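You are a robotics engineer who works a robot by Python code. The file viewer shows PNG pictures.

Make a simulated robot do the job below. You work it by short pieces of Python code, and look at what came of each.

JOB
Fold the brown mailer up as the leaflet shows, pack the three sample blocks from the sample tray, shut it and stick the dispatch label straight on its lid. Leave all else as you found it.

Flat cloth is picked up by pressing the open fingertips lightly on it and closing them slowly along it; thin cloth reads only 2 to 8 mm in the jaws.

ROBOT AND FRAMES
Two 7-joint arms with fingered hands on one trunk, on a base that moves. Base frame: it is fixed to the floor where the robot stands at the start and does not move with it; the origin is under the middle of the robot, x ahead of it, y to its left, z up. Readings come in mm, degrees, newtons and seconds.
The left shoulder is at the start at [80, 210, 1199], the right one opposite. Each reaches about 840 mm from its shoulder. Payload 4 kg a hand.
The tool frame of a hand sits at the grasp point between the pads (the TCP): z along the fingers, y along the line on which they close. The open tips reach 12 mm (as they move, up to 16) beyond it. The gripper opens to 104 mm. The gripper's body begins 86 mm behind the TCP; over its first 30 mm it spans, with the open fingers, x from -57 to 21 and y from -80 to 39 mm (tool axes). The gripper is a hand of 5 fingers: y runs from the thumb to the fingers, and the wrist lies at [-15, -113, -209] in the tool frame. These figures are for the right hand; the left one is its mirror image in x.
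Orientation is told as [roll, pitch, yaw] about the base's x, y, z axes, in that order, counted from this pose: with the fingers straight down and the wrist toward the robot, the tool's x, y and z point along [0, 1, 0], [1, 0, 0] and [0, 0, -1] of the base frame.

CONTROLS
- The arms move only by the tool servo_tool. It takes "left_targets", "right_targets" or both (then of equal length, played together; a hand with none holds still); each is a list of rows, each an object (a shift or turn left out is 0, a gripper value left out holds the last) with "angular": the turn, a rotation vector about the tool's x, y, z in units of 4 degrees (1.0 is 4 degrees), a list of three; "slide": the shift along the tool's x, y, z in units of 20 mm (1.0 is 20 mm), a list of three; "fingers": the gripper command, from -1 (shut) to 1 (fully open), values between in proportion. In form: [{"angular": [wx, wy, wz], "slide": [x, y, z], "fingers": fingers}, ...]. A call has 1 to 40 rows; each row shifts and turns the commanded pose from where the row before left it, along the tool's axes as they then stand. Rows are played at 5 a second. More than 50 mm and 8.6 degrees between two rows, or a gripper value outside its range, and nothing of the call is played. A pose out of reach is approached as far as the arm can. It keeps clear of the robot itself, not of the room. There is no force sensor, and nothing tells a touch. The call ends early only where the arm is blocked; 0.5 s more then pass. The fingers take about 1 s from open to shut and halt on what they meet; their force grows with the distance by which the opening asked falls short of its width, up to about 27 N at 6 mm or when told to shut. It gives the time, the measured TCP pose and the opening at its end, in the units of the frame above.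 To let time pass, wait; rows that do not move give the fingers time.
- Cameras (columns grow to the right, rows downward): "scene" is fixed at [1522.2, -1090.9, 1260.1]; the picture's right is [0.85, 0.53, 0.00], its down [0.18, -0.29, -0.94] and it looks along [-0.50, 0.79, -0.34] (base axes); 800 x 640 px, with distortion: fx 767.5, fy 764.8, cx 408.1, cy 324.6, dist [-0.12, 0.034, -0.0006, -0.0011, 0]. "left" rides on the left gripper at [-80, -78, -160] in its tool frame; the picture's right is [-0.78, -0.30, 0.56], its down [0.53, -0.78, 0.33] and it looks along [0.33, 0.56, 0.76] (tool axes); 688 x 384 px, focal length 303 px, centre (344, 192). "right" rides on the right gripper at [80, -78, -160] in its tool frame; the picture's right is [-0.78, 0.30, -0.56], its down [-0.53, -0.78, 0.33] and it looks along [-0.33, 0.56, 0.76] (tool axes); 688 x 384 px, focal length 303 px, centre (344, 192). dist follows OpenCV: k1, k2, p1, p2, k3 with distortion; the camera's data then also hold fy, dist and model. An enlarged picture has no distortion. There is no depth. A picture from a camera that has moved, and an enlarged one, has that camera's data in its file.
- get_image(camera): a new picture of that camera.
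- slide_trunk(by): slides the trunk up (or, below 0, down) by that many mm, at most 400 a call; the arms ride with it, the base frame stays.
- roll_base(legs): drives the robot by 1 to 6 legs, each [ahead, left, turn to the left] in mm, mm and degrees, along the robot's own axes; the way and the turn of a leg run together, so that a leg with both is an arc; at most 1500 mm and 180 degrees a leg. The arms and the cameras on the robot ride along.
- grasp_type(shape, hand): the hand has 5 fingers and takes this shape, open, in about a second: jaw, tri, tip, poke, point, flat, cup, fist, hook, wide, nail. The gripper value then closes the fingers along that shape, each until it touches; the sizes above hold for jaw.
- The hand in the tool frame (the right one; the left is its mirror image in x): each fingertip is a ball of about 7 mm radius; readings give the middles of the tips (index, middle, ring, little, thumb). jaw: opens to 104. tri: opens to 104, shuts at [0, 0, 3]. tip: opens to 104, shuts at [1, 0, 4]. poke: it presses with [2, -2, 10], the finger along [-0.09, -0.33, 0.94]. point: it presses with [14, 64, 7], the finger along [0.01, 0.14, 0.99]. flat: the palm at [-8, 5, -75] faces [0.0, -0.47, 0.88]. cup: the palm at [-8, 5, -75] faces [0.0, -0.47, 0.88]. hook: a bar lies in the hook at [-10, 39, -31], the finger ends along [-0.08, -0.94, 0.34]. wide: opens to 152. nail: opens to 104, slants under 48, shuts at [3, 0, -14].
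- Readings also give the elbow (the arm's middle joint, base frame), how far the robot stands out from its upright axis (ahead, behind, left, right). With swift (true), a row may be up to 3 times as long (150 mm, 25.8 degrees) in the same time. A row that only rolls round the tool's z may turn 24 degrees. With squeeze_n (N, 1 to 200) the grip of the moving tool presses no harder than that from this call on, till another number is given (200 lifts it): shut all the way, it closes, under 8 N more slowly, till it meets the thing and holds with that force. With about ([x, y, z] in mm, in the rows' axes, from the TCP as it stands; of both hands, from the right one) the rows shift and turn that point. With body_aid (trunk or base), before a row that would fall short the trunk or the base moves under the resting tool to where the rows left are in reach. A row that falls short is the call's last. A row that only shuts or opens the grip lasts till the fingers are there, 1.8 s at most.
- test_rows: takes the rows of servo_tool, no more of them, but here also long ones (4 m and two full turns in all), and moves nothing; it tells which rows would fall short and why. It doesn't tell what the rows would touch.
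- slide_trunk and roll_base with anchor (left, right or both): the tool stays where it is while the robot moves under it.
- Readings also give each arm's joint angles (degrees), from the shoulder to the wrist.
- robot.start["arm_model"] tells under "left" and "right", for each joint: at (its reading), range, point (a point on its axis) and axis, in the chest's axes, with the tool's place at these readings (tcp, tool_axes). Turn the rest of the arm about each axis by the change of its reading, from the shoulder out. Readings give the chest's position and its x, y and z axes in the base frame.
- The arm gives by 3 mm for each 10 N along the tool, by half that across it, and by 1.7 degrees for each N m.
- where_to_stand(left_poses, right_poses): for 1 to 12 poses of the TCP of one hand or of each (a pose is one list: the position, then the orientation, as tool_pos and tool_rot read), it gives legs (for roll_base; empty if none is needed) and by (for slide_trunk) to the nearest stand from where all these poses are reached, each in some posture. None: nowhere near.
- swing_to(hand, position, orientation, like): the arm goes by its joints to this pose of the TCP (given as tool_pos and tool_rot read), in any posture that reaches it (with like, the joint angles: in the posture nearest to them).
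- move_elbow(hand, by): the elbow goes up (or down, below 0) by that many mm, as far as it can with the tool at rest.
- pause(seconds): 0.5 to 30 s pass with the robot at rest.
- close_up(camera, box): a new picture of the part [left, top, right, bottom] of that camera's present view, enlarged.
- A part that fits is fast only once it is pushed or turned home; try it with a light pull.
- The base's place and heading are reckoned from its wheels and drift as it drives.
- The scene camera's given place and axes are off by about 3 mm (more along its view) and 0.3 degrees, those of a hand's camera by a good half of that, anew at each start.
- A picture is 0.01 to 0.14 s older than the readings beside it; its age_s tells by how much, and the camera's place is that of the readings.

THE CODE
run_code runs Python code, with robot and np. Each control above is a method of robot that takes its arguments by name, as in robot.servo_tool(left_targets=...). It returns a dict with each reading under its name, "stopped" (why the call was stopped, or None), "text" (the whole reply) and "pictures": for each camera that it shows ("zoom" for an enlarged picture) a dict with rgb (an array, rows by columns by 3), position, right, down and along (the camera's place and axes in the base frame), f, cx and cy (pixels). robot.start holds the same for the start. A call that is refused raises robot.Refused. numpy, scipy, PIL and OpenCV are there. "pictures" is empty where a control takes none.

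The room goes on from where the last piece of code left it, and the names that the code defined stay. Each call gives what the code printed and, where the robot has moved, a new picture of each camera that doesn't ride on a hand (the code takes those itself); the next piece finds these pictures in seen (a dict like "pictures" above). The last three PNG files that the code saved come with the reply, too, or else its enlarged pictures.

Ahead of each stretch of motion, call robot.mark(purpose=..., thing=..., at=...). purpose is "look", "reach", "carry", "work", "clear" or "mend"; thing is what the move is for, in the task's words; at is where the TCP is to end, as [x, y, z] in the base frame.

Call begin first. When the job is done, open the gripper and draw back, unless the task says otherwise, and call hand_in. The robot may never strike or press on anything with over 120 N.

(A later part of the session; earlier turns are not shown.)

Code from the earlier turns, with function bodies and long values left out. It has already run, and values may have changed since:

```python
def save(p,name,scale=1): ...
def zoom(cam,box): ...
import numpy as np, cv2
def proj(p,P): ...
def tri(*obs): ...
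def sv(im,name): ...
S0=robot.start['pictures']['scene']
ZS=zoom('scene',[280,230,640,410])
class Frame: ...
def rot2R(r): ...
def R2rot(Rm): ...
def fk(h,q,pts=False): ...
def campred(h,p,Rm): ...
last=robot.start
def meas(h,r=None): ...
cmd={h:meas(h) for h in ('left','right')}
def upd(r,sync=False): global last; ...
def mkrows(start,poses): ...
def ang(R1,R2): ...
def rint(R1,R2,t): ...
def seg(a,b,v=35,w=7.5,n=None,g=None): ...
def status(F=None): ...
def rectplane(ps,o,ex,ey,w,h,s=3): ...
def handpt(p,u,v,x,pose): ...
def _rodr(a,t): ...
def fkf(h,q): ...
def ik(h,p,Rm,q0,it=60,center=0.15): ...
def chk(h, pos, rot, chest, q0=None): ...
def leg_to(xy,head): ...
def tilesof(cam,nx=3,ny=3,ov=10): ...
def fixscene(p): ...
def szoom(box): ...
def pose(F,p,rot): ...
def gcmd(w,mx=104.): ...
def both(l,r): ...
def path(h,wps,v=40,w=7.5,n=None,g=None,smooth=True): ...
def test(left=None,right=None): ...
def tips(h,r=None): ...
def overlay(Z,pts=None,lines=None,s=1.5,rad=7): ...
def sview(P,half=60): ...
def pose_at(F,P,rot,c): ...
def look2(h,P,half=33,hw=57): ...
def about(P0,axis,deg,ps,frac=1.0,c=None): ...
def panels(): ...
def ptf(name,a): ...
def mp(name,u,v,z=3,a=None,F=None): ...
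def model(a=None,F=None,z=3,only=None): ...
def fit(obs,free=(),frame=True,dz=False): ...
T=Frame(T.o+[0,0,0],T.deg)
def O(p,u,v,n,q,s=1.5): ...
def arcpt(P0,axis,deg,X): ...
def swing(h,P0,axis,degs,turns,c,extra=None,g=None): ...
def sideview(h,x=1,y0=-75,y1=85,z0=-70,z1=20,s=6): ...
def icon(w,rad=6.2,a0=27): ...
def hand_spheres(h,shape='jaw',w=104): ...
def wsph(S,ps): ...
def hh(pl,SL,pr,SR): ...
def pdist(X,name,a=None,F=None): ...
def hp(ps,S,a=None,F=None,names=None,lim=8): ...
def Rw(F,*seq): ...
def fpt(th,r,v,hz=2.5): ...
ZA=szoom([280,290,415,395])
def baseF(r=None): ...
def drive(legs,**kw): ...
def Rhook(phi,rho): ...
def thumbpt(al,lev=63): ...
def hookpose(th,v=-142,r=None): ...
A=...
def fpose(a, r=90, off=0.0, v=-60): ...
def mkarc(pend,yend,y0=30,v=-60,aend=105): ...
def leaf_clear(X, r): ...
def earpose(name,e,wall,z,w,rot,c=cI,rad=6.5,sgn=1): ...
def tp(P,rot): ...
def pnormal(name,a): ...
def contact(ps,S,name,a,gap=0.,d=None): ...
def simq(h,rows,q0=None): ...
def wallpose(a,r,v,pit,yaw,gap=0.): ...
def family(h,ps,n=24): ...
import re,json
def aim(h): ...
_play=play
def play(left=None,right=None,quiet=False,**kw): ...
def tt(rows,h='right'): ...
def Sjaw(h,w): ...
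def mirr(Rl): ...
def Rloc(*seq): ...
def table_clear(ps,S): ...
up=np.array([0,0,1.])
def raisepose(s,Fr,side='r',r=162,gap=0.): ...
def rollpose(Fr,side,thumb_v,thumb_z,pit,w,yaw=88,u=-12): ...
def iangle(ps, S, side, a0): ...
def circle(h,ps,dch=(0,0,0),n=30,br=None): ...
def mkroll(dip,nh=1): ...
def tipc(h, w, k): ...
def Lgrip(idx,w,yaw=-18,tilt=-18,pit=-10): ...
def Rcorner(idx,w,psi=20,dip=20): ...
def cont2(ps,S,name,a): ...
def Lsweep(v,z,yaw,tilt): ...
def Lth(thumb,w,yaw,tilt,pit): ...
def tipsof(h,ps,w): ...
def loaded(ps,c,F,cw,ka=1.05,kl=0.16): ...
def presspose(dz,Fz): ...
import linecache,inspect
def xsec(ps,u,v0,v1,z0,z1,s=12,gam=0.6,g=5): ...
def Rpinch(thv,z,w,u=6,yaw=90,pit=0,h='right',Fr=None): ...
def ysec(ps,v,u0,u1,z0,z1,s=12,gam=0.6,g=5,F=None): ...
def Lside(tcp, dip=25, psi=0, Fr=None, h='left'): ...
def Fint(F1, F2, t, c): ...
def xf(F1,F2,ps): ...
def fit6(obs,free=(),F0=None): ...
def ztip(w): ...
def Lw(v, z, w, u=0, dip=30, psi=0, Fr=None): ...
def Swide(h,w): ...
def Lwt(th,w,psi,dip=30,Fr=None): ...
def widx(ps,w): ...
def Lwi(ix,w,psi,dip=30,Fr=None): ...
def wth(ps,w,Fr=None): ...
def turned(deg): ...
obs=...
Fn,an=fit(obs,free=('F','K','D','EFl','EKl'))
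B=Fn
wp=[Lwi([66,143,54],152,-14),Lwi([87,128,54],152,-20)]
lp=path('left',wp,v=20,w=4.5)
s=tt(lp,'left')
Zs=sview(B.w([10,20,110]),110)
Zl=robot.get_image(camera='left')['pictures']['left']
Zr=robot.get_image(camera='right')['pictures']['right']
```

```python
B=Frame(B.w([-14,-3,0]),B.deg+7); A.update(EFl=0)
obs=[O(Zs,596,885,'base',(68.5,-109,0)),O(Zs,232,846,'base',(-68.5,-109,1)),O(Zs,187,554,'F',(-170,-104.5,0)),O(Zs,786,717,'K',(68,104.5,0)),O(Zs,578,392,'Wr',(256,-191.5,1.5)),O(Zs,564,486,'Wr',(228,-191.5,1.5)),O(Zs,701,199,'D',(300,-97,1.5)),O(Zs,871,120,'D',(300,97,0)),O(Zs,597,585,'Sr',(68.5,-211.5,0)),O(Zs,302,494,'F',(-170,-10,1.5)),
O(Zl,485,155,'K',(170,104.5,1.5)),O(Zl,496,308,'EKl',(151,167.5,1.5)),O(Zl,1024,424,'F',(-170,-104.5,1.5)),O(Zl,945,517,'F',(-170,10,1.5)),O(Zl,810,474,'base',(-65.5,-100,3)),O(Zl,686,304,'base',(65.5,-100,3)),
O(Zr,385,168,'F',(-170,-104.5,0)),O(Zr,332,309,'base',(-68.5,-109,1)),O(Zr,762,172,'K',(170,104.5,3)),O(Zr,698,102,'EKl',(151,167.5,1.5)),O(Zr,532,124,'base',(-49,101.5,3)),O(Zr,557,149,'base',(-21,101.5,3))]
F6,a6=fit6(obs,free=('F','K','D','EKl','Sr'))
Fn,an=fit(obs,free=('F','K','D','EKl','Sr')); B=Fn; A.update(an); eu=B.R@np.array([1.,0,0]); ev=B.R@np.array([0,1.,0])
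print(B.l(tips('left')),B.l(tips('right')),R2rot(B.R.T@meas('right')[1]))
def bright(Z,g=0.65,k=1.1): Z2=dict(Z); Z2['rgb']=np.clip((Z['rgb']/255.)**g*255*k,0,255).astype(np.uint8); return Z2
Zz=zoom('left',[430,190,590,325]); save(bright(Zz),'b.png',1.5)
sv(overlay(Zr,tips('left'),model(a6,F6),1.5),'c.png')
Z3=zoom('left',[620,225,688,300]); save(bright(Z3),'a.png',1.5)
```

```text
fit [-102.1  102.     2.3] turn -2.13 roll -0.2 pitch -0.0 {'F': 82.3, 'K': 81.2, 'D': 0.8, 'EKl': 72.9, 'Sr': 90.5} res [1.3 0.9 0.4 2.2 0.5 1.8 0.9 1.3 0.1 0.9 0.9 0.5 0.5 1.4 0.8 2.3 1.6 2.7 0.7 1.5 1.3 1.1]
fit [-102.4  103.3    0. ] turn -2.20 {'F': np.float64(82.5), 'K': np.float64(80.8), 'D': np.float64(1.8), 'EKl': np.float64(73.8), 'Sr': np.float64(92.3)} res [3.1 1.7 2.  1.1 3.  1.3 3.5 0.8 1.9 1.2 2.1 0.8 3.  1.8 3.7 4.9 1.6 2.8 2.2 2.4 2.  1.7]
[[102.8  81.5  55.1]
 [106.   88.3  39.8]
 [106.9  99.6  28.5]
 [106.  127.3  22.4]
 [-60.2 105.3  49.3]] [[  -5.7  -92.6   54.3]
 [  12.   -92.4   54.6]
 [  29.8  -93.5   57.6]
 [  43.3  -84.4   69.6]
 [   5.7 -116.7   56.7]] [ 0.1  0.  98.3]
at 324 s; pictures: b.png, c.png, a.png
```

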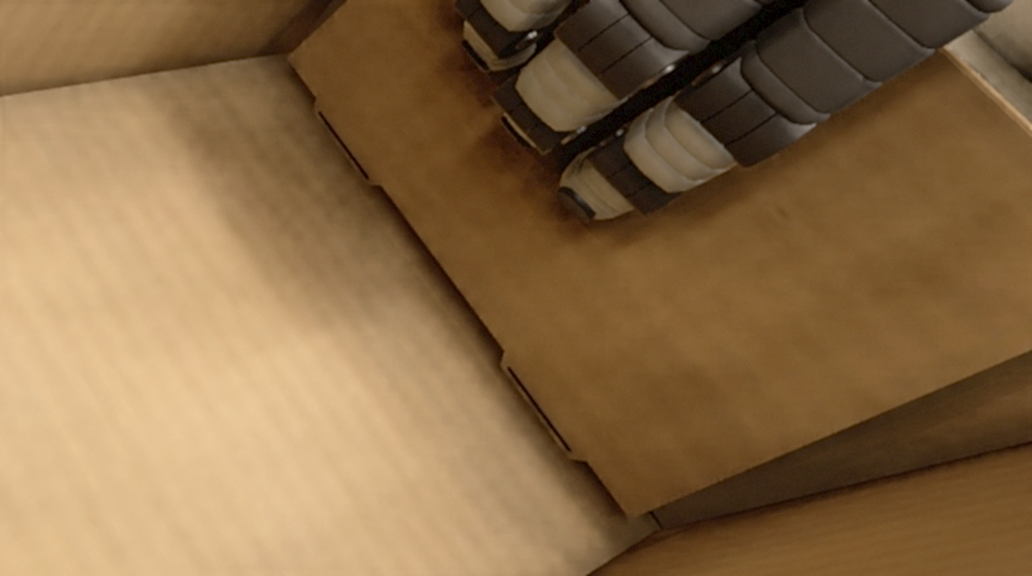

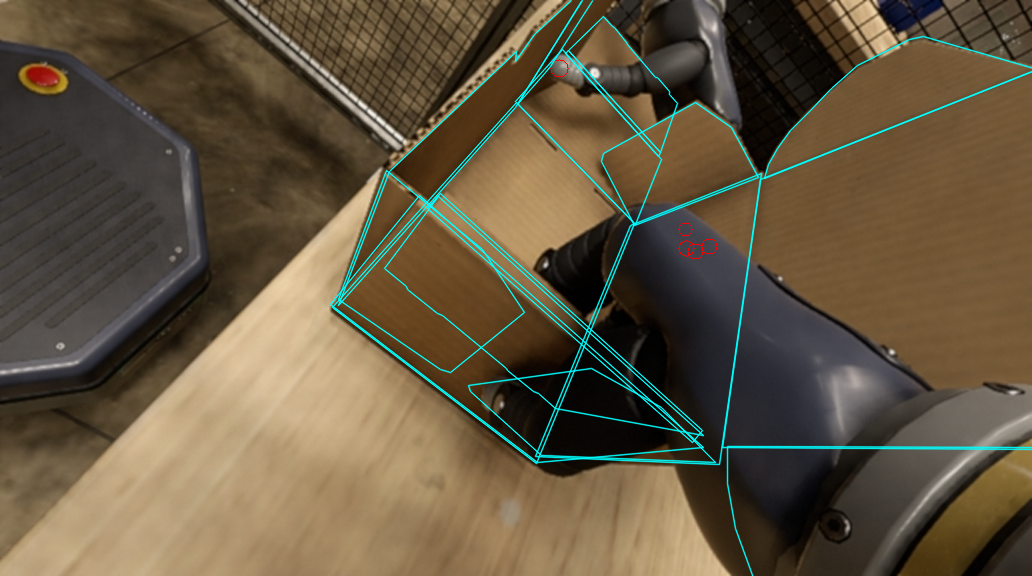

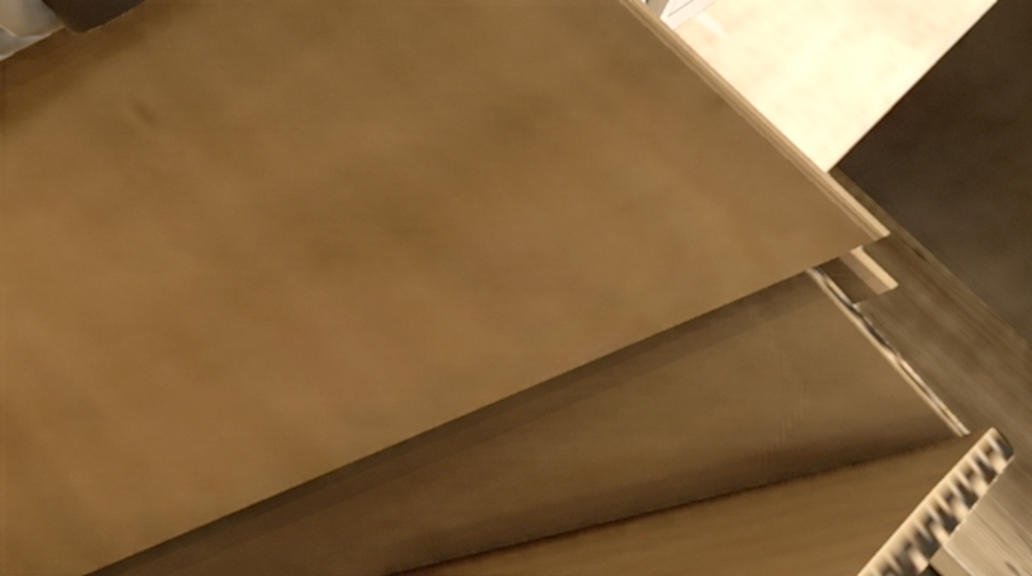

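```python
Zz=zoom('left',[495,266,543,316]); save(bright(Zz),'b.png',1.5)
ln=[[mp('base',u,v,3,a6,F6) for u,v in ((-21,-99),(-49,-99),(-49,-104),(-21,-104))]]
Bs=B; B=F6; sv(ysec([Zz],-100,-65,-10,-10,15,16,F=F6),'c.png'); B=Bs
c=proj(Zr,F6.w([-35,101.5,3]))[0]; save(bright(zoom('right',[c[0]-30,c[1]-17,c[0]+30,c[1]+17])),'a.png',1.2); print(F6.l(Zz['position']))
```

```text
[-44.3 191.9 188.6]
at 324 s; pictures: b.png, c.png, a.png
```

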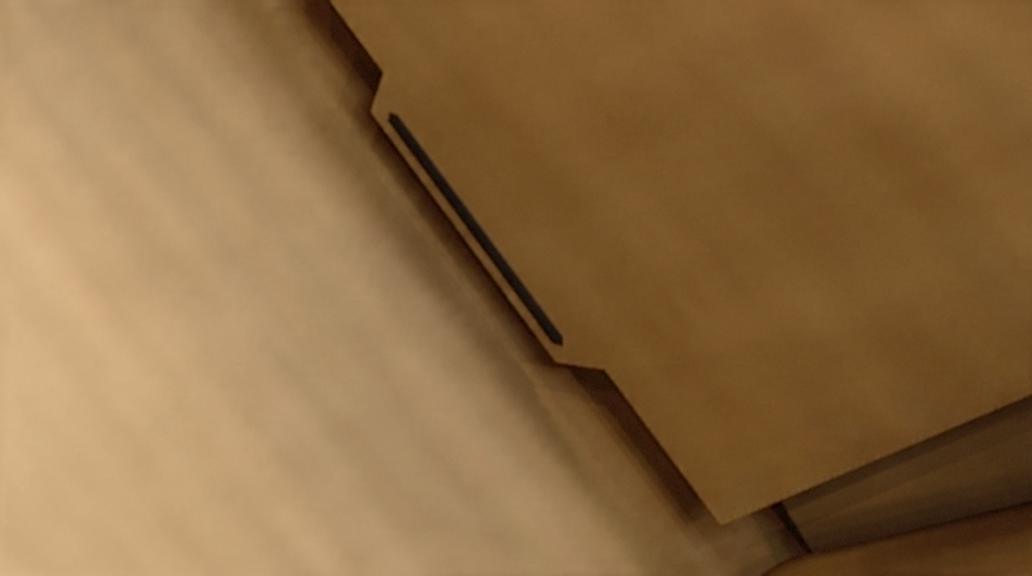

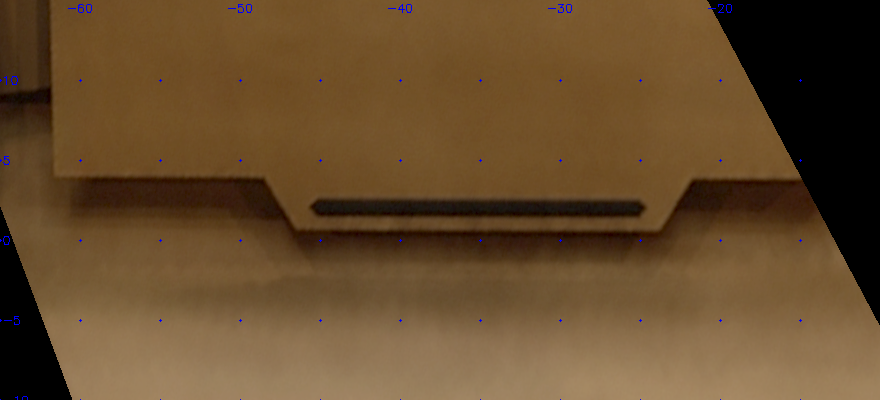

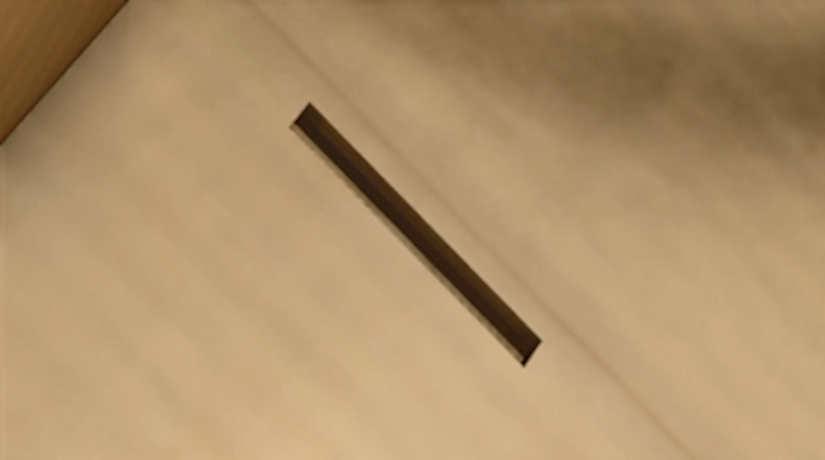

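```python
p,Rm=cmd['right']; rp=[(p+(-up*18-ev*3.5)*f,Rm,None) for f in (0.15,0.35,0.6,0.8,1)]
p,Rm=cmd['left']; print(widx(cmd['left'],152),wth(cmd['left'],152))
wp=[(p+ev*30+eu*3,Rm),(p+ev*72+eu*3,Rm),Lwt([-72,192,48],152,-7),Lwt([-96,190,48],152,-7)]
lp=path('left',wp,v=24)
A['EFl']=0
for r in lp: print(widx(r,152),wth(r,152),{k:v[0] for k,v in hp(r[:2],Swide('left',152),lim=6).items()})
s=tt(lp,'left'); print(s)
if 'every' in s:
    robot.mark(purpose='mend',thing='front left ear: bring the thumb round to its outside',at=lp[-1][0].tolist())
    play(lp,rp); print(B.l(tips('left')),B.l(tips('right')))
    Zl=robot.get_image(camera='left')['pictures']['left']; sv(overlay(Zl,tips('left'),model(),1.5),'b.png')
    Zs=sview(B.w([10,20,110]),110); sv(overlay(Zs,lines=model(z=0),s=1.5),'a.png')
    Zr=robot.get_image(camera='right')['pictures']['right']; sv(overlay(Zr,tips('left'),model(),1.5),'c.png')
```

```text
[103.4  81.3  54. ] [-61.5 104.4  48.5]
[105.7 104.5  54. ] [-59.2 127.6  48.5] {'EFl': 3.7}
[106.4 127.9  54. ] [-58.5 151.   48.5] {'EFl': 4.4}
[106.4 151.2  54. ] [-58.5 174.3  48.5] {}
[ 92.1 168.5  53.5] [-72.7 191.9  48. ] {}
[ 68.9 166.5  53.5] [-96. 190.  48.] {}
every row is in reach
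left tcp [-13.2 169.3  41.1] err [ 1.4  1.7 -0.2] aerr 0.4 w 151.5 wide q [ 26.  20.   9.  65.  64. -90. -25.] elb [-346.  194.  138.]
right tcp [   6.3 -108.4   53.4] err [ 0.6  2.3 13.1] aerr 1.1 w 13.6 jaw q [  10.   37.  -22.   68. -129.   97.  101.] elb [-244. -294.  175.]
!! right far from aim; robot aim - meas [ -1.5  -2.4 -13.9] a turn about the tool's z of: [60.0, -320.0]
trunk travel left (down, up): [-599.0, 241.0]
robot x, y, heading: [211.9, -83.5, 16.9]
stands out: [591.0, 270.0, 470.0, 302.0]
chest position: [210.7, -82.8, 1224.0]
chest axes: [[0.9567, 0.291, 0.0002], [-0.291, 0.9567, -0.001], [-0.0005, 0.0009, 1.0]]
[[ 68.2 168.7  53.7]
 [ 71.3 175.6  38.4]
 [ 72.2 186.8  27.1]
 [ 71.2 214.6  21.1]
 [-94.9 192.5  48.5]] [[   0.8  -94.9   49.7]
 [  15.1  -94.4   50.7]
 [  31.7  -94.4   54. ]
 [  44.6  -86.5   67.7]
 [   8.1 -117.2   52.3]]
at 326 s; pictures: scene, b.png, a.png, c.png
```

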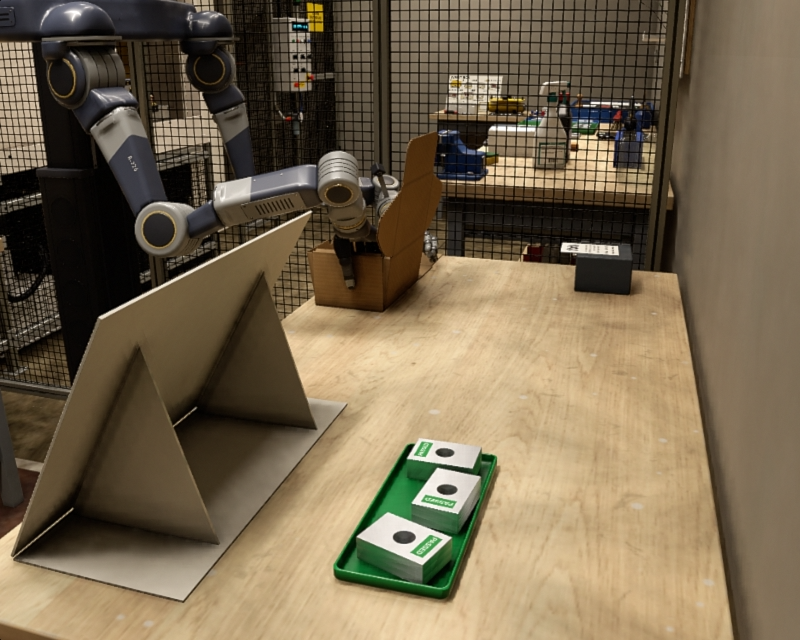

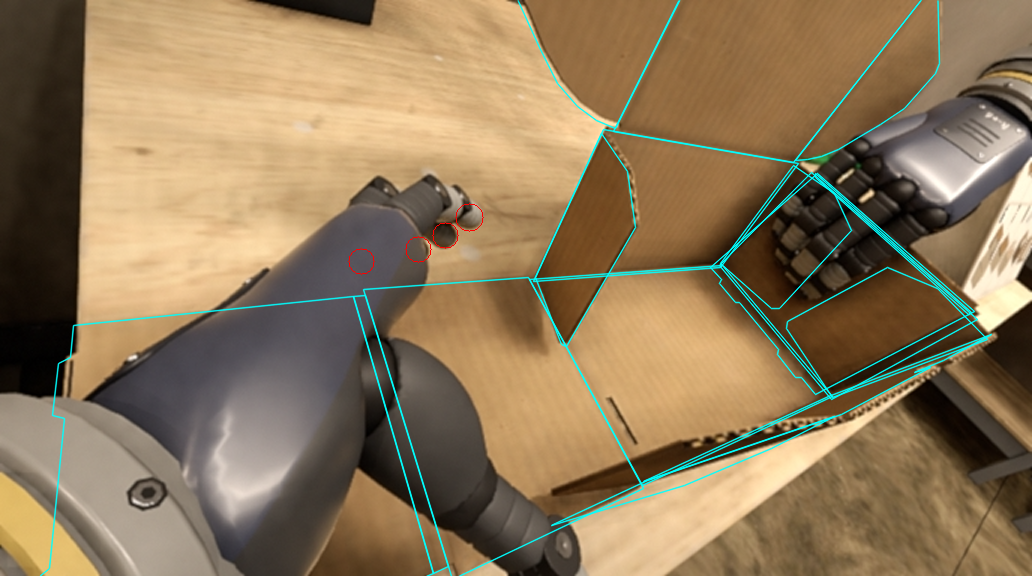

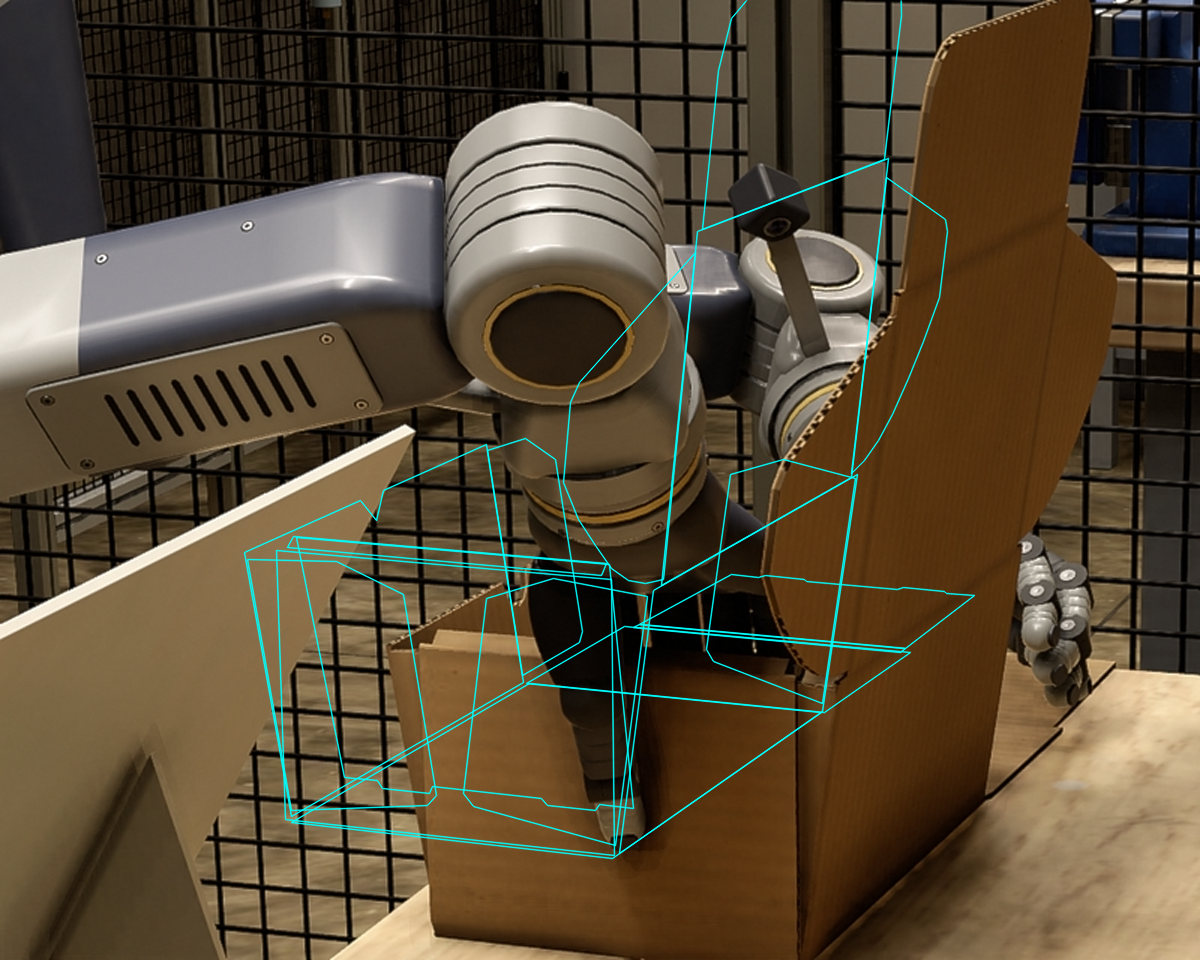

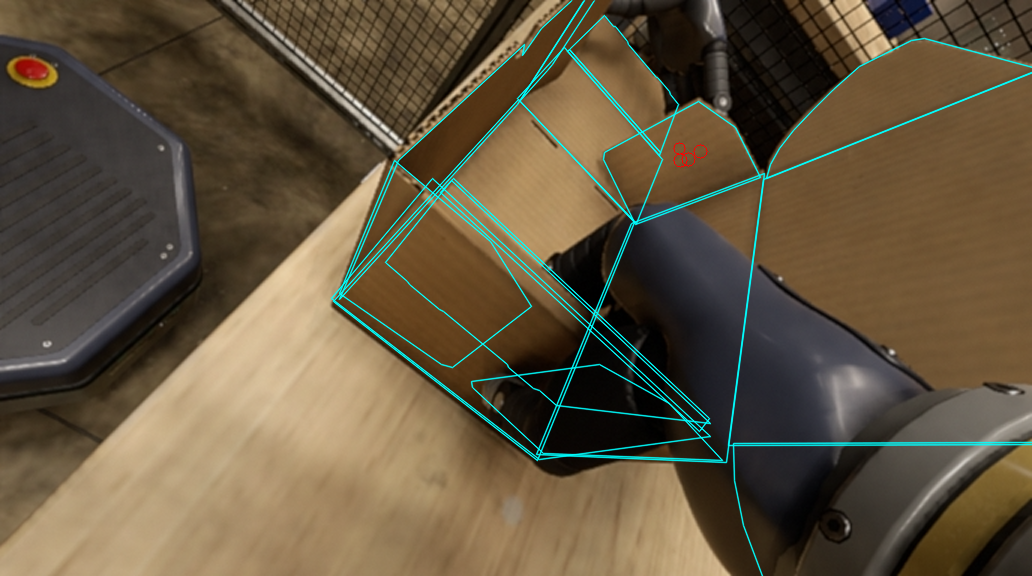

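```python
print({k:v for k,v in Zs.items() if k!='rgb'})
Zs2=sview(B.w([10,20,110]),110); print({k:v for k,v in Zs2.items() if k!='rgb'}); sv(overlay(Zs2,lines=model(z=0),s=1.2),'a.png'); print(proj(fixscene(S0),B.w([10,20,110])))
```

```text
{'position': array([ 1695.2, -1126.6,  1260.1]), 'right': array([0.8, 0.6, 0. ]), 'down': array([ 0.2, -0.3, -0.9]), 'along': array([-0.5,  0.8, -0.3]), 'f': 2743.9, 'cx': 620.9, 'cy': 693.7, 'age_s': 0.032}
{'position': array([ 1695.2, -1126.6,  1260.1]), 'right': array([0.8, 0.6, 0. ]), 'down': array([ 0.2, -0.3, -0.9]), 'along': array([-0.5,  0.8, -0.3]), 'f': 2743.9, 'cx': 620.9, 'cy': 693.7, 'age_s': 0.032}
[[347.1 221.6]]
at 326 s; pictures: a.png
```

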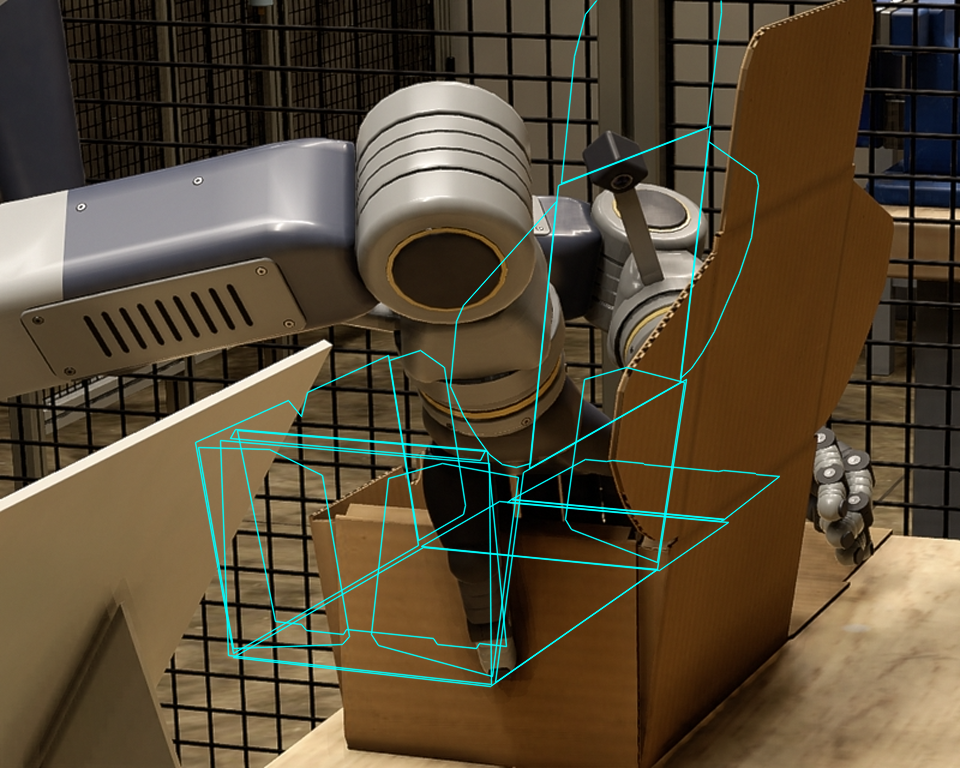

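```python
ks=[k for k in linecache.cache if str(k).startswith('code')]
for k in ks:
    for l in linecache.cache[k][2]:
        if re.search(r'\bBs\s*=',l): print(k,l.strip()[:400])
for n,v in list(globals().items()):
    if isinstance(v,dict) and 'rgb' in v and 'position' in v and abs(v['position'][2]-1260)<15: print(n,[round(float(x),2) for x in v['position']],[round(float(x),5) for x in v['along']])
for o in obs[:1]: print([round(float(x),2) for x in o[0]['position']],[round(float(x),5) for x in o[0]['along']])
```

```text
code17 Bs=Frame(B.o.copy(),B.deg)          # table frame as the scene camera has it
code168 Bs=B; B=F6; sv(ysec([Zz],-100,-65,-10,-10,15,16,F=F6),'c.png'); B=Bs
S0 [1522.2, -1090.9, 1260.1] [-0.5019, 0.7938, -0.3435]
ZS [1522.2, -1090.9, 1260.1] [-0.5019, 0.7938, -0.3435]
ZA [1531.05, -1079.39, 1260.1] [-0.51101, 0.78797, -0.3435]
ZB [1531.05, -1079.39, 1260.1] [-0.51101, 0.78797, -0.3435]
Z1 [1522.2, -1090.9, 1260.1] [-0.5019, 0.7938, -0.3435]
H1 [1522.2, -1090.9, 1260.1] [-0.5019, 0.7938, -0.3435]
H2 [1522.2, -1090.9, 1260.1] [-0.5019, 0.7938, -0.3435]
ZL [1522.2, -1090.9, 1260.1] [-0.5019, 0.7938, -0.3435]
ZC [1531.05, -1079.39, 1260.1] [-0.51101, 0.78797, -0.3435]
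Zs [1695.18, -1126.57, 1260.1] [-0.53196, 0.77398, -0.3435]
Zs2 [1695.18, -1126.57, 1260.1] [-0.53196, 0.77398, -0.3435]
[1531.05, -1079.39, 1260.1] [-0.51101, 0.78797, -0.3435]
at 326 s; pictures: none, as the robot has not moved
```

```python
_a0=np.array(ZS['along']); _a1=np.array(ZA['along']); _d=np.degrees(np.arctan2(_a1[1],_a1[0])-np.arctan2(_a0[1],_a0[0]))
_F=Frame(np.zeros(3),T.deg-_d); _SCENEF=Frame(np.array(ZS['position'])-_F.R@T.l(ZA['position']),T.deg-_d)
def fixscene(p):
    q=dict(p); M=T.R@_SCENEF.R.T
    q['position']=T.w(_SCENEF.l(p['position']))
    for k in ('right','down','along'): q[k]=M@np.array(p[k])
    return q
print(fixscene(ZS)['position'],fixscene(ZS)['along'])
tr=[([-94,172,48],-7),([-90,156,48],-8),([-84,143,48],-9),([-79,132,48],-9),([-77,122,48],-9),([-77.5,115,48],-8.5),([-79,110,48],-7),([-81,104,48],-4.5),([-82,99,48],-2.5),([-82.5,96,48],-1.5)]
lp=[Lwt(th,152,ps_)+(None,) for th,ps_ in tr]
for r in lp: print(widx(r,152),wth(r,152))
s=tt(lp,'left'); print(s)
if 'every' in s:
    robot.mark(purpose='reach',thing='front and back walls of the mailer, left end',at=lp[-1][0].tolist())
    _play(left=lp); print(B.l(tips('left')),B.l(tips('right')))
    a2=dict(A,EFl=45)
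    Zl=robot.get_image(camera='left')['pictures']['left']; sv(overlay(Zl,tips('left'),model(a2,z=0),1.5),'b.png')
    Zs=sview(B.w([20,20,90]),100); sv(overlay(Zs,tips('left'),model(a2,z=0),s=1.5),'a.png')
    Zr=robot.get_image(camera='right')['pictures']['right']; sv(overlay(Zr,tips('left'),model(a2),1.5),'c.png')
```

```text
[ 1531.1 -1079.4  1260.1] [-0.5  0.8 -0.3]
[ 70.9 148.5  53.5] [-94. 172.  48.]
[ 74.4 129.7  53.5] [-90. 156.  48.]
[ 79.9 113.8  53.5] [-84. 143.  48.]
[ 84.9 102.8  53.5] [-79. 132.  48.]
[86.9 92.8 53.5] [-77. 122.  48.]
[86.7 87.2 53.5] [-77.5 115.   48. ]
[85.9 86.5 53.5] [-79. 110.  48.]
[84.7 87.7 53.5] [-81. 104.  48.]
[84.2 88.5 53.5] [-82.  99.  48.]
[83.9 88.4 53.5] [-82.5  96.   48. ]
every row is in reach
left tcp [-0.5 85.1 43.4] err [-1.2  3.7  2.1] aerr 1.2 w 151.8 wide q [ 14.  12.   6.  75.  66. -74. -15.] elb [-384.  165.  128.]
right tcp [   5.6 -109.3   52.6] err [-0.1  1.3 12.3] aerr 0.9 w 13.6 jaw q [  10.   37.  -22.   68. -129.   97.  101.] elb [-244. -294.  175.]
[[ 81.3  91.2  56. ]
 [ 83.3  97.9  40.7]
 [ 83.2 109.2  29.4]
 [ 80.1 136.8  23.3]
 [-83.6 104.5  48.7]] [[   0.1  -95.9   48.9]
 [  14.4  -95.4   49.8]
 [  30.8  -94.2   52.2]
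 [  43.9  -87.4   66.8]
 [   7.4 -118.2   51.5]]
at 329 s; pictures: scene, b.png, a.png, c.png
```

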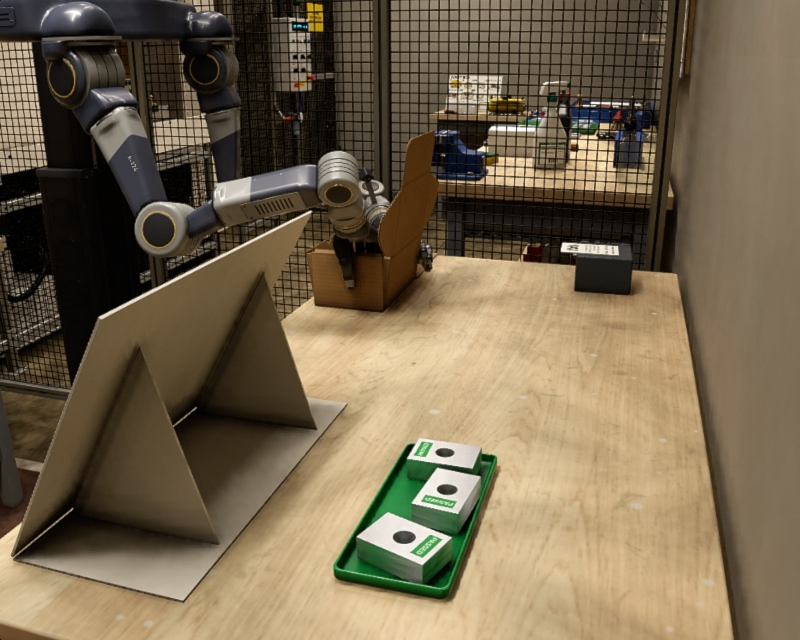

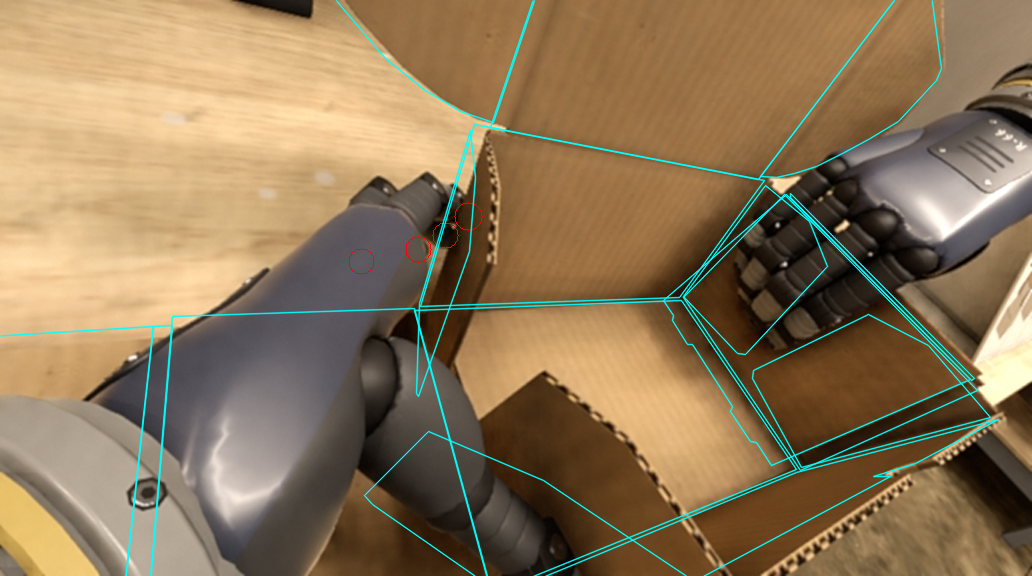

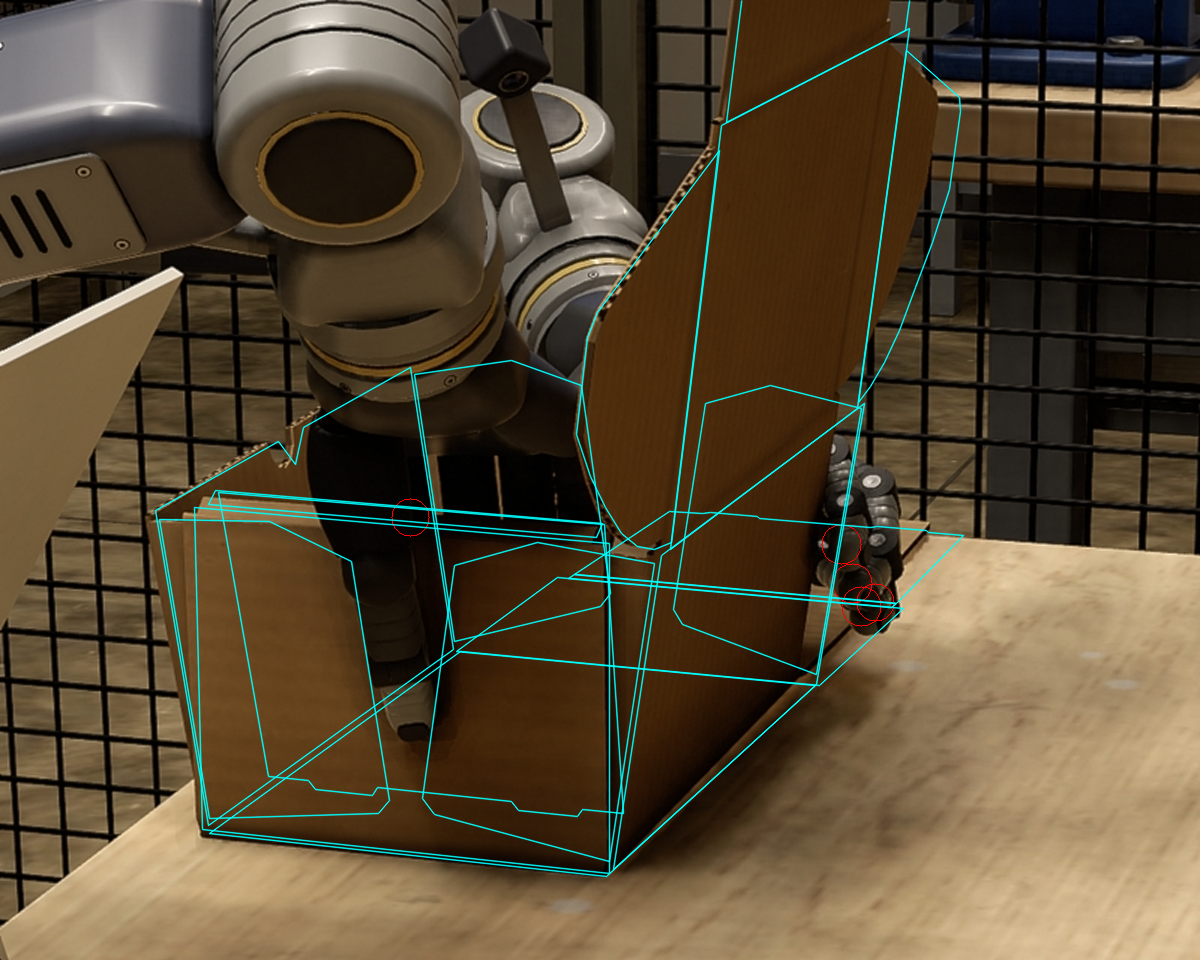

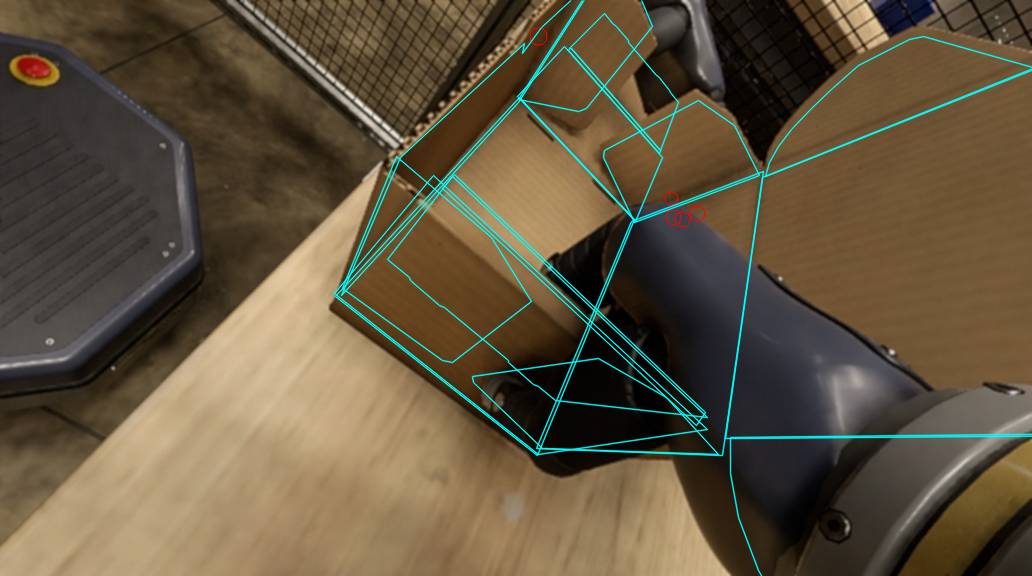

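```python
A.update(EFl=65)
obs=[O(Zl,488,131,'K',(170,104.5,1.5)),O(Zl,491,263,'EKl',(151,167.5,1.5)),O(Zl,545,373,'EFl',(-151,167.5,1.5)),O(Zl,1003,419,'F',(-170,-104.5,1.5)),O(Zl,912,480,'F',(-170,10,1.5)),
O(Zs,609,877,'base',(68.5,-109,0)),O(Zs,203,836,'base',(-68.5,-109,1)),O(Zs,148,514,'F',(-170,-104.5,0)),O(Zs,802,678,'K',(68,104.5,0)),O(Zs,592,333,'Wr',(256,-191.5,1.5)),O(Zs,575,433,'Wr',(228,-191.5,1.5)),O(Zs,715,121,'D',(300,-97,1.5)),O(Zs,887,20,'D',(300,97,0)),O(Zs,928,523,'Il',(61,319.5,1.5)),
O(Zr,386,163,'F',(-170,-104.5,0)),O(Zr,330,307,'base',(-68.5,-109,1)),O(Zr,765,162,'K',(170,104.5,3)),O(Zr,694,90,'EKl',(151,167.5,1.5))]
F6,a6=fit6(obs,free=('F','K','D','EKl','EFl','Sl'))
print(F6.l(tips('left')),F6.l(tips('right')),R2rot(F6.R.T@meas('right')[1]))
for n,k,rr in (('K',0,7),('F',4,8),('EFl',4,8)): print(n,pdist(tips('left')[[k]],n,a6,F6)-rr)
sv(overlay(Zl,tips('left'),model(a6,F6),1.5),'b.png')
```

```text
fit [-104.4  100.7    1.5] turn -0.24 roll 0.5 pitch -0.2 {'F': 81.5, 'K': 81.3, 'D': 1.2, 'EKl': 73.9, 'EFl': 75.6, 'Sl': -0.5} res [1.5 0.3 1.1 2.1 0.6 1.3 0.9 1.1 1.8 0.8 1.5 0.5 0.6 0.8 2.5 1.9 2.5 0.4]
[[ 86.6  91.5  53.4]
 [ 88.8  98.   38. ]
 [ 89.1 109.2  26.6]
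 [ 86.9 136.8  20.3]
 [-77.7 110.4  46.6]] [[  -0.9  -92.8   48.1]
 [  13.4  -92.8   49. ]
 [  29.8  -92.1   51.3]
 [  43.3  -85.7   65.8]
 [   5.6 -115.3   50.9]] [-0.5  0.  96.4]
K [3.]
F [-1.7]
EFl [-2.4]
at 329 s; pictures: b.png
```

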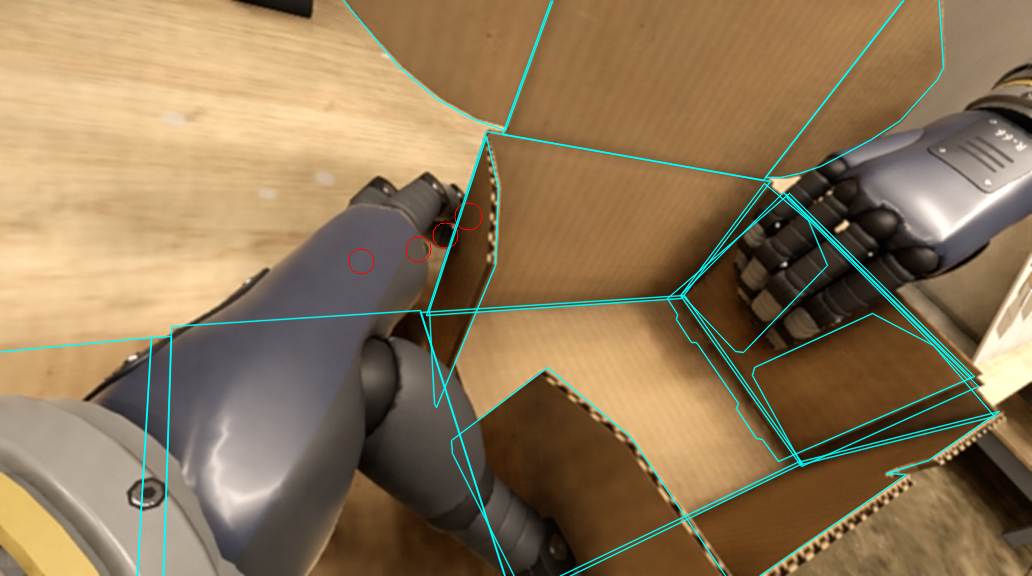

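```python
B=Frame(F6.o*[1,1,0]+[0,0,T.o[2]],F6.deg); A.update({k:a6[k] for k in ('F','K','D','EKl','EFl')}); eu=B.R@np.array([1.,0,0]); ev=B.R@np.array([0,1.,0])
print(wth(cmd['left'],152),widx(cmd['left'],152))
tr=[([-78.5,110,46],-5),([-81,114,44],-5.5),([-84,112,42],-5),([-85,106,42],-3.5),([-84.5,100,42],-2),([-84,95,42],-1),([-83.5,93,43],-0.5)]
lp=[Lwt(th,152,ps_)+(None,) for th,ps_ in tr]
for r in lp: print(widx(r,152),wth(r,152))
robot.mark(purpose='reach',thing='front and back walls of the mailer, left end',at=lp[-1][0].tolist())
_play(left=lp); print(B.l(tips('left')),B.l(tips('right')))
a2=dict(A,EFl=55)
Zl=robot.get_image(camera='left')['pictures']['left']; sv(overlay(Zl,tips('left'),model(a2,z=0),1.5),'b.png')
Zs=sview(B.w([20,20,90]),100); sv(overlay(Zs,tips('left'),model(a2,z=0),s=1.5),'a.png')
```

```text
[-77.1 101.4  48. ] [88.9 88.2 53.5]
[87.1 92.3 51.5] [-78.5 110.   46. ]
[84.4 94.9 49.5] [-81. 114.  44.]
[81.6 94.3 47.5] [-84. 112.  42.]
[81.  92.6 47.5] [-85. 106.  42.]
[81.8 91.  47.5] [-84.5 100.   42. ]
[82.4 88.9 47.5] [-84.  95.  42.]
[83.  88.3 48.5] [-83.5  93.   43. ]
left tcp [-1.1 87.9 37.1] err [-1.   7.9  0.8] aerr 1.0 w 151.8 wide q [ 14.   8.   6.  78.  66. -70. -14.] elb [-391.  178.  125.]
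right tcp [   4.  -106.8   52.5] err [ 0.1  1.3 12.2] aerr 0.9 w 13.6 jaw q [  10.   37.  -22.   68. -129.   97.  101.] elb [-252. -283.  175.]
[[ 81.7  95.3  49.7]
 [ 82.4 102.4  33.9]
 [ 82.1 113.7  22.6]
 [ 78.4 141.2  16.5]
 [-84.5 105.4  42.8]] [[  -1.9  -93.8   48.9]
 [  13.3  -93.2   49.7]
 [  29.7  -92.6   52.1]
 [  43.1  -86.3   66.7]
 [   6.2 -116.6   51.4]]
at 330 s; pictures: scene, b.png, a.png
```

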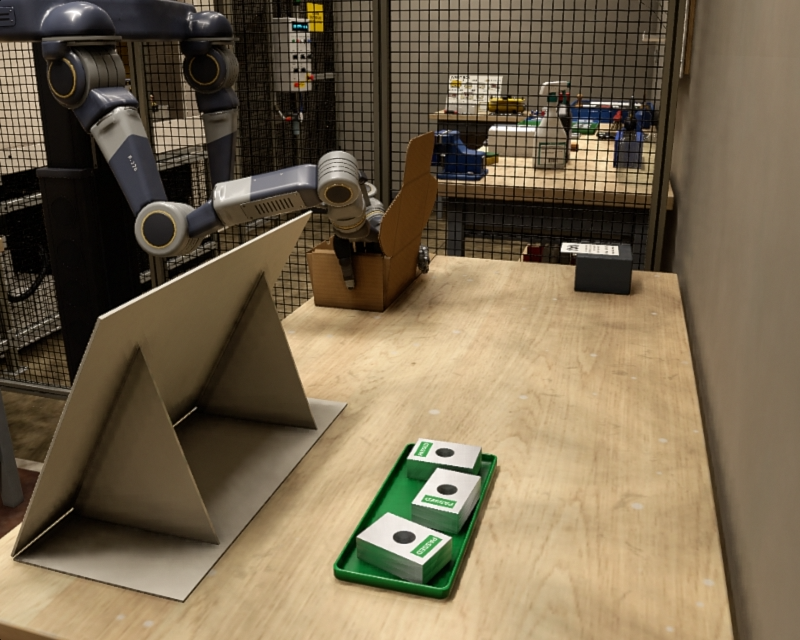

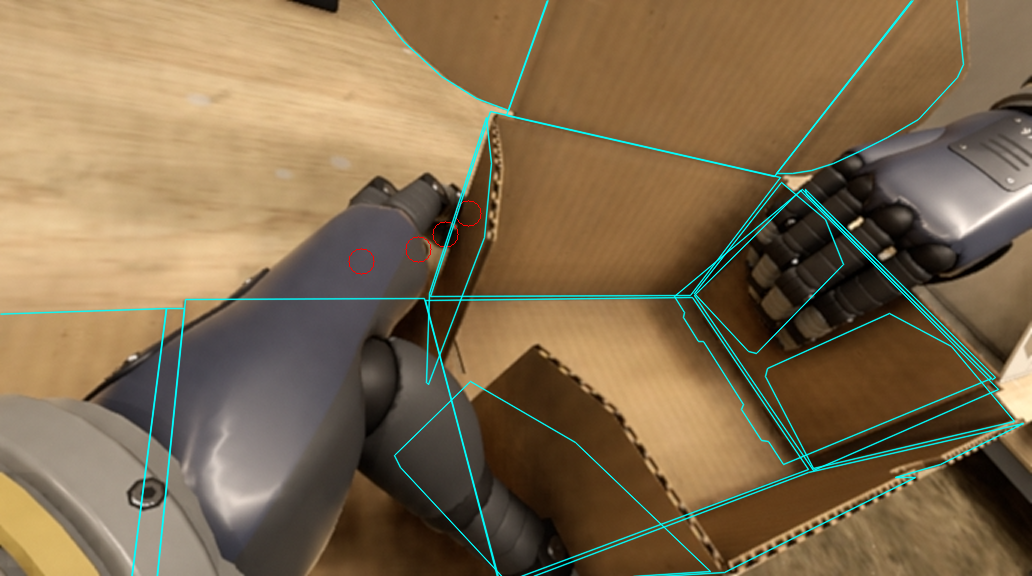

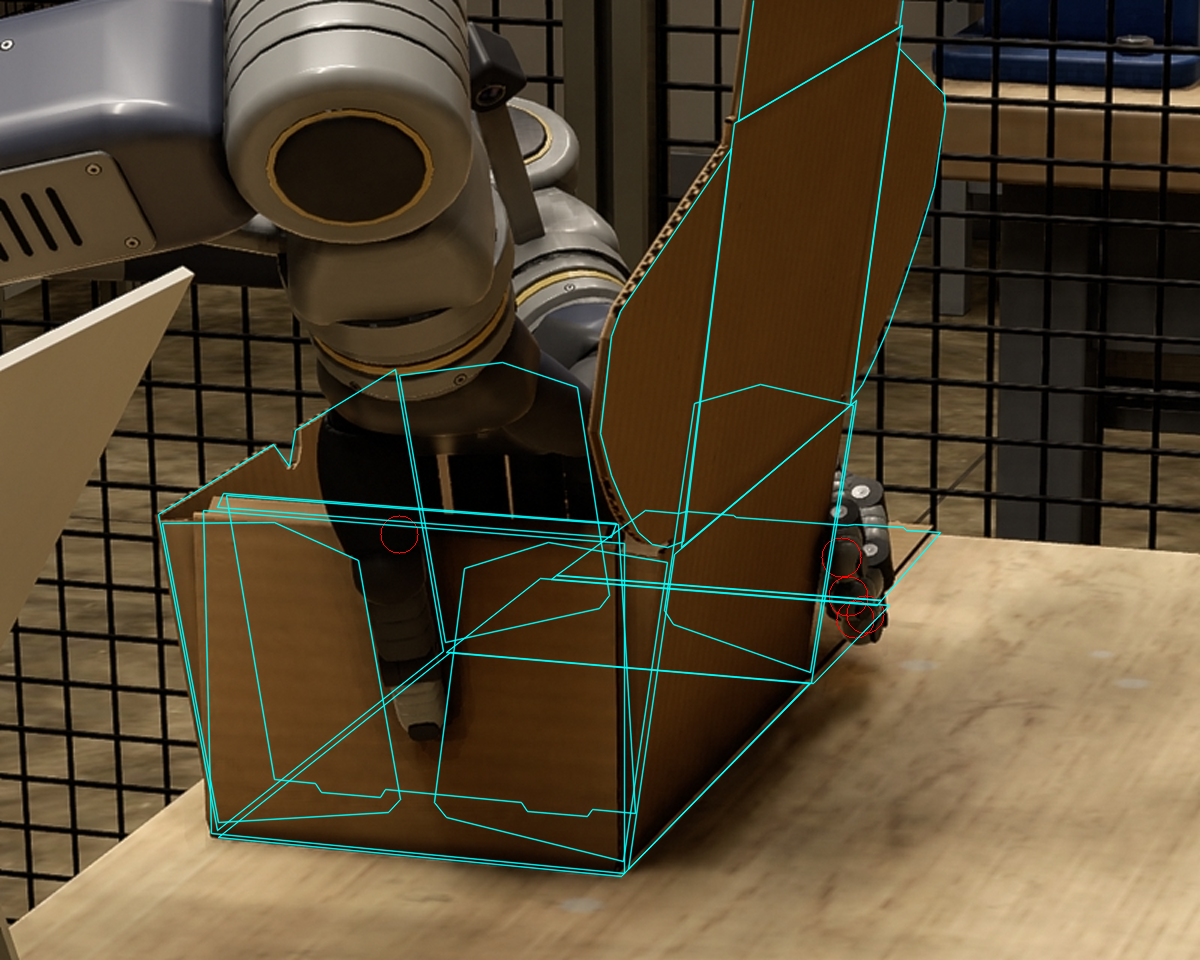

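```python
p,Rm=cmd['left']; lp=[(p+ev*2+up*2,Rm,None),(p+ev*4+up*4,Rm,None),(p+ev*5+up*5,Rm,None),(p+ev*5+up*5,Rm,gcmd(140,152))]+[(p+ev*6+up*6,Rm,gcmd(124,152))]*5
p,Rm=cmd['right']; rp=[(p+up*7+ev*1.5,Rm,None),(p+up*13+ev*2,Rm,gcmd(24))]+[Rpinch(117,z,w,u=6,yaw=y)+(gcmd(w),) for z,w,y in ((56,38,95),(59,52,93),(61,62,92),(61,64,91))]
robot.mark(purpose='work',thing='front and back walls of the mailer: press upright',at=lp[-1][0].tolist())
play(lp,rp,squeeze_n=20); upd(robot.pause(seconds=0.6)); status(); print(B.l(tips('left')),B.l(tips('right')))
a2=dict(A,EFl=70,F=90,K=90,Sr=90,Pr=45,Ir=92)
Zl=robot.get_image(camera='left')['pictures']['left']; sv(overlay(Zl,tips('left'),model(a2,z=0),1.5),'b.png')
Zs=sview(B.w([20,20,90]),100); sv(overlay(Zs,tips('left'),model(a2,z=0),s=1.5),'a.png')
Zr=robot.get_image(camera='right')['pictures']['right']; sv(overlay(Zr,tips('left'),model(a2),1.5),'c.png')
```

```text
left tcp [ 0.9 85.8 41.4] err [ 1.  -0.1 -0.9] aerr 0.6 w 144.6 wide q [ 14.   8.   6.  80.  65. -70. -13.] elb [-396.  178.  124.]
right tcp [  3.8 -78.7  63.7] err [-1.5 -1.7  0.2] aerr 0.4 w 65.4 jaw q [   6.   36.  -20.   72. -132.   95.  110.] elb [-252. -269.  175.]
left tcp [ 1.1 86.2 41.4] err [ 1.2  0.2 -0.9] aerr 0.5 w 143.0 wide q [ 14.   8.   6.  80.  65. -70. -13.] elb [-394.  176.  126.]
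right tcp [  3.8 -79.1  63.4] err [-1.5 -2.1 -0.1] aerr 0.4 w 64.0 jaw q [   6.   36.  -20.   72. -132.   95.  110.] elb [-252. -269.  175.]
[[ 81.6  92.5  53.5]
 [ 77.3  96.8  35.6]
 [ 74.6 105.3  22.4]
 [ 71.  131.4  19.6]
 [-79.   99.1  42.8]] [[  -3.2  -40.8   59.6]
 [  14.2  -39.    58.9]
 [  30.4  -39.1   63.5]
 [  45.4  -37.3   74.8]
 [   4.6 -121.4   60.5]]
at 333 s; pictures: scene, b.png, a.png, c.png
```

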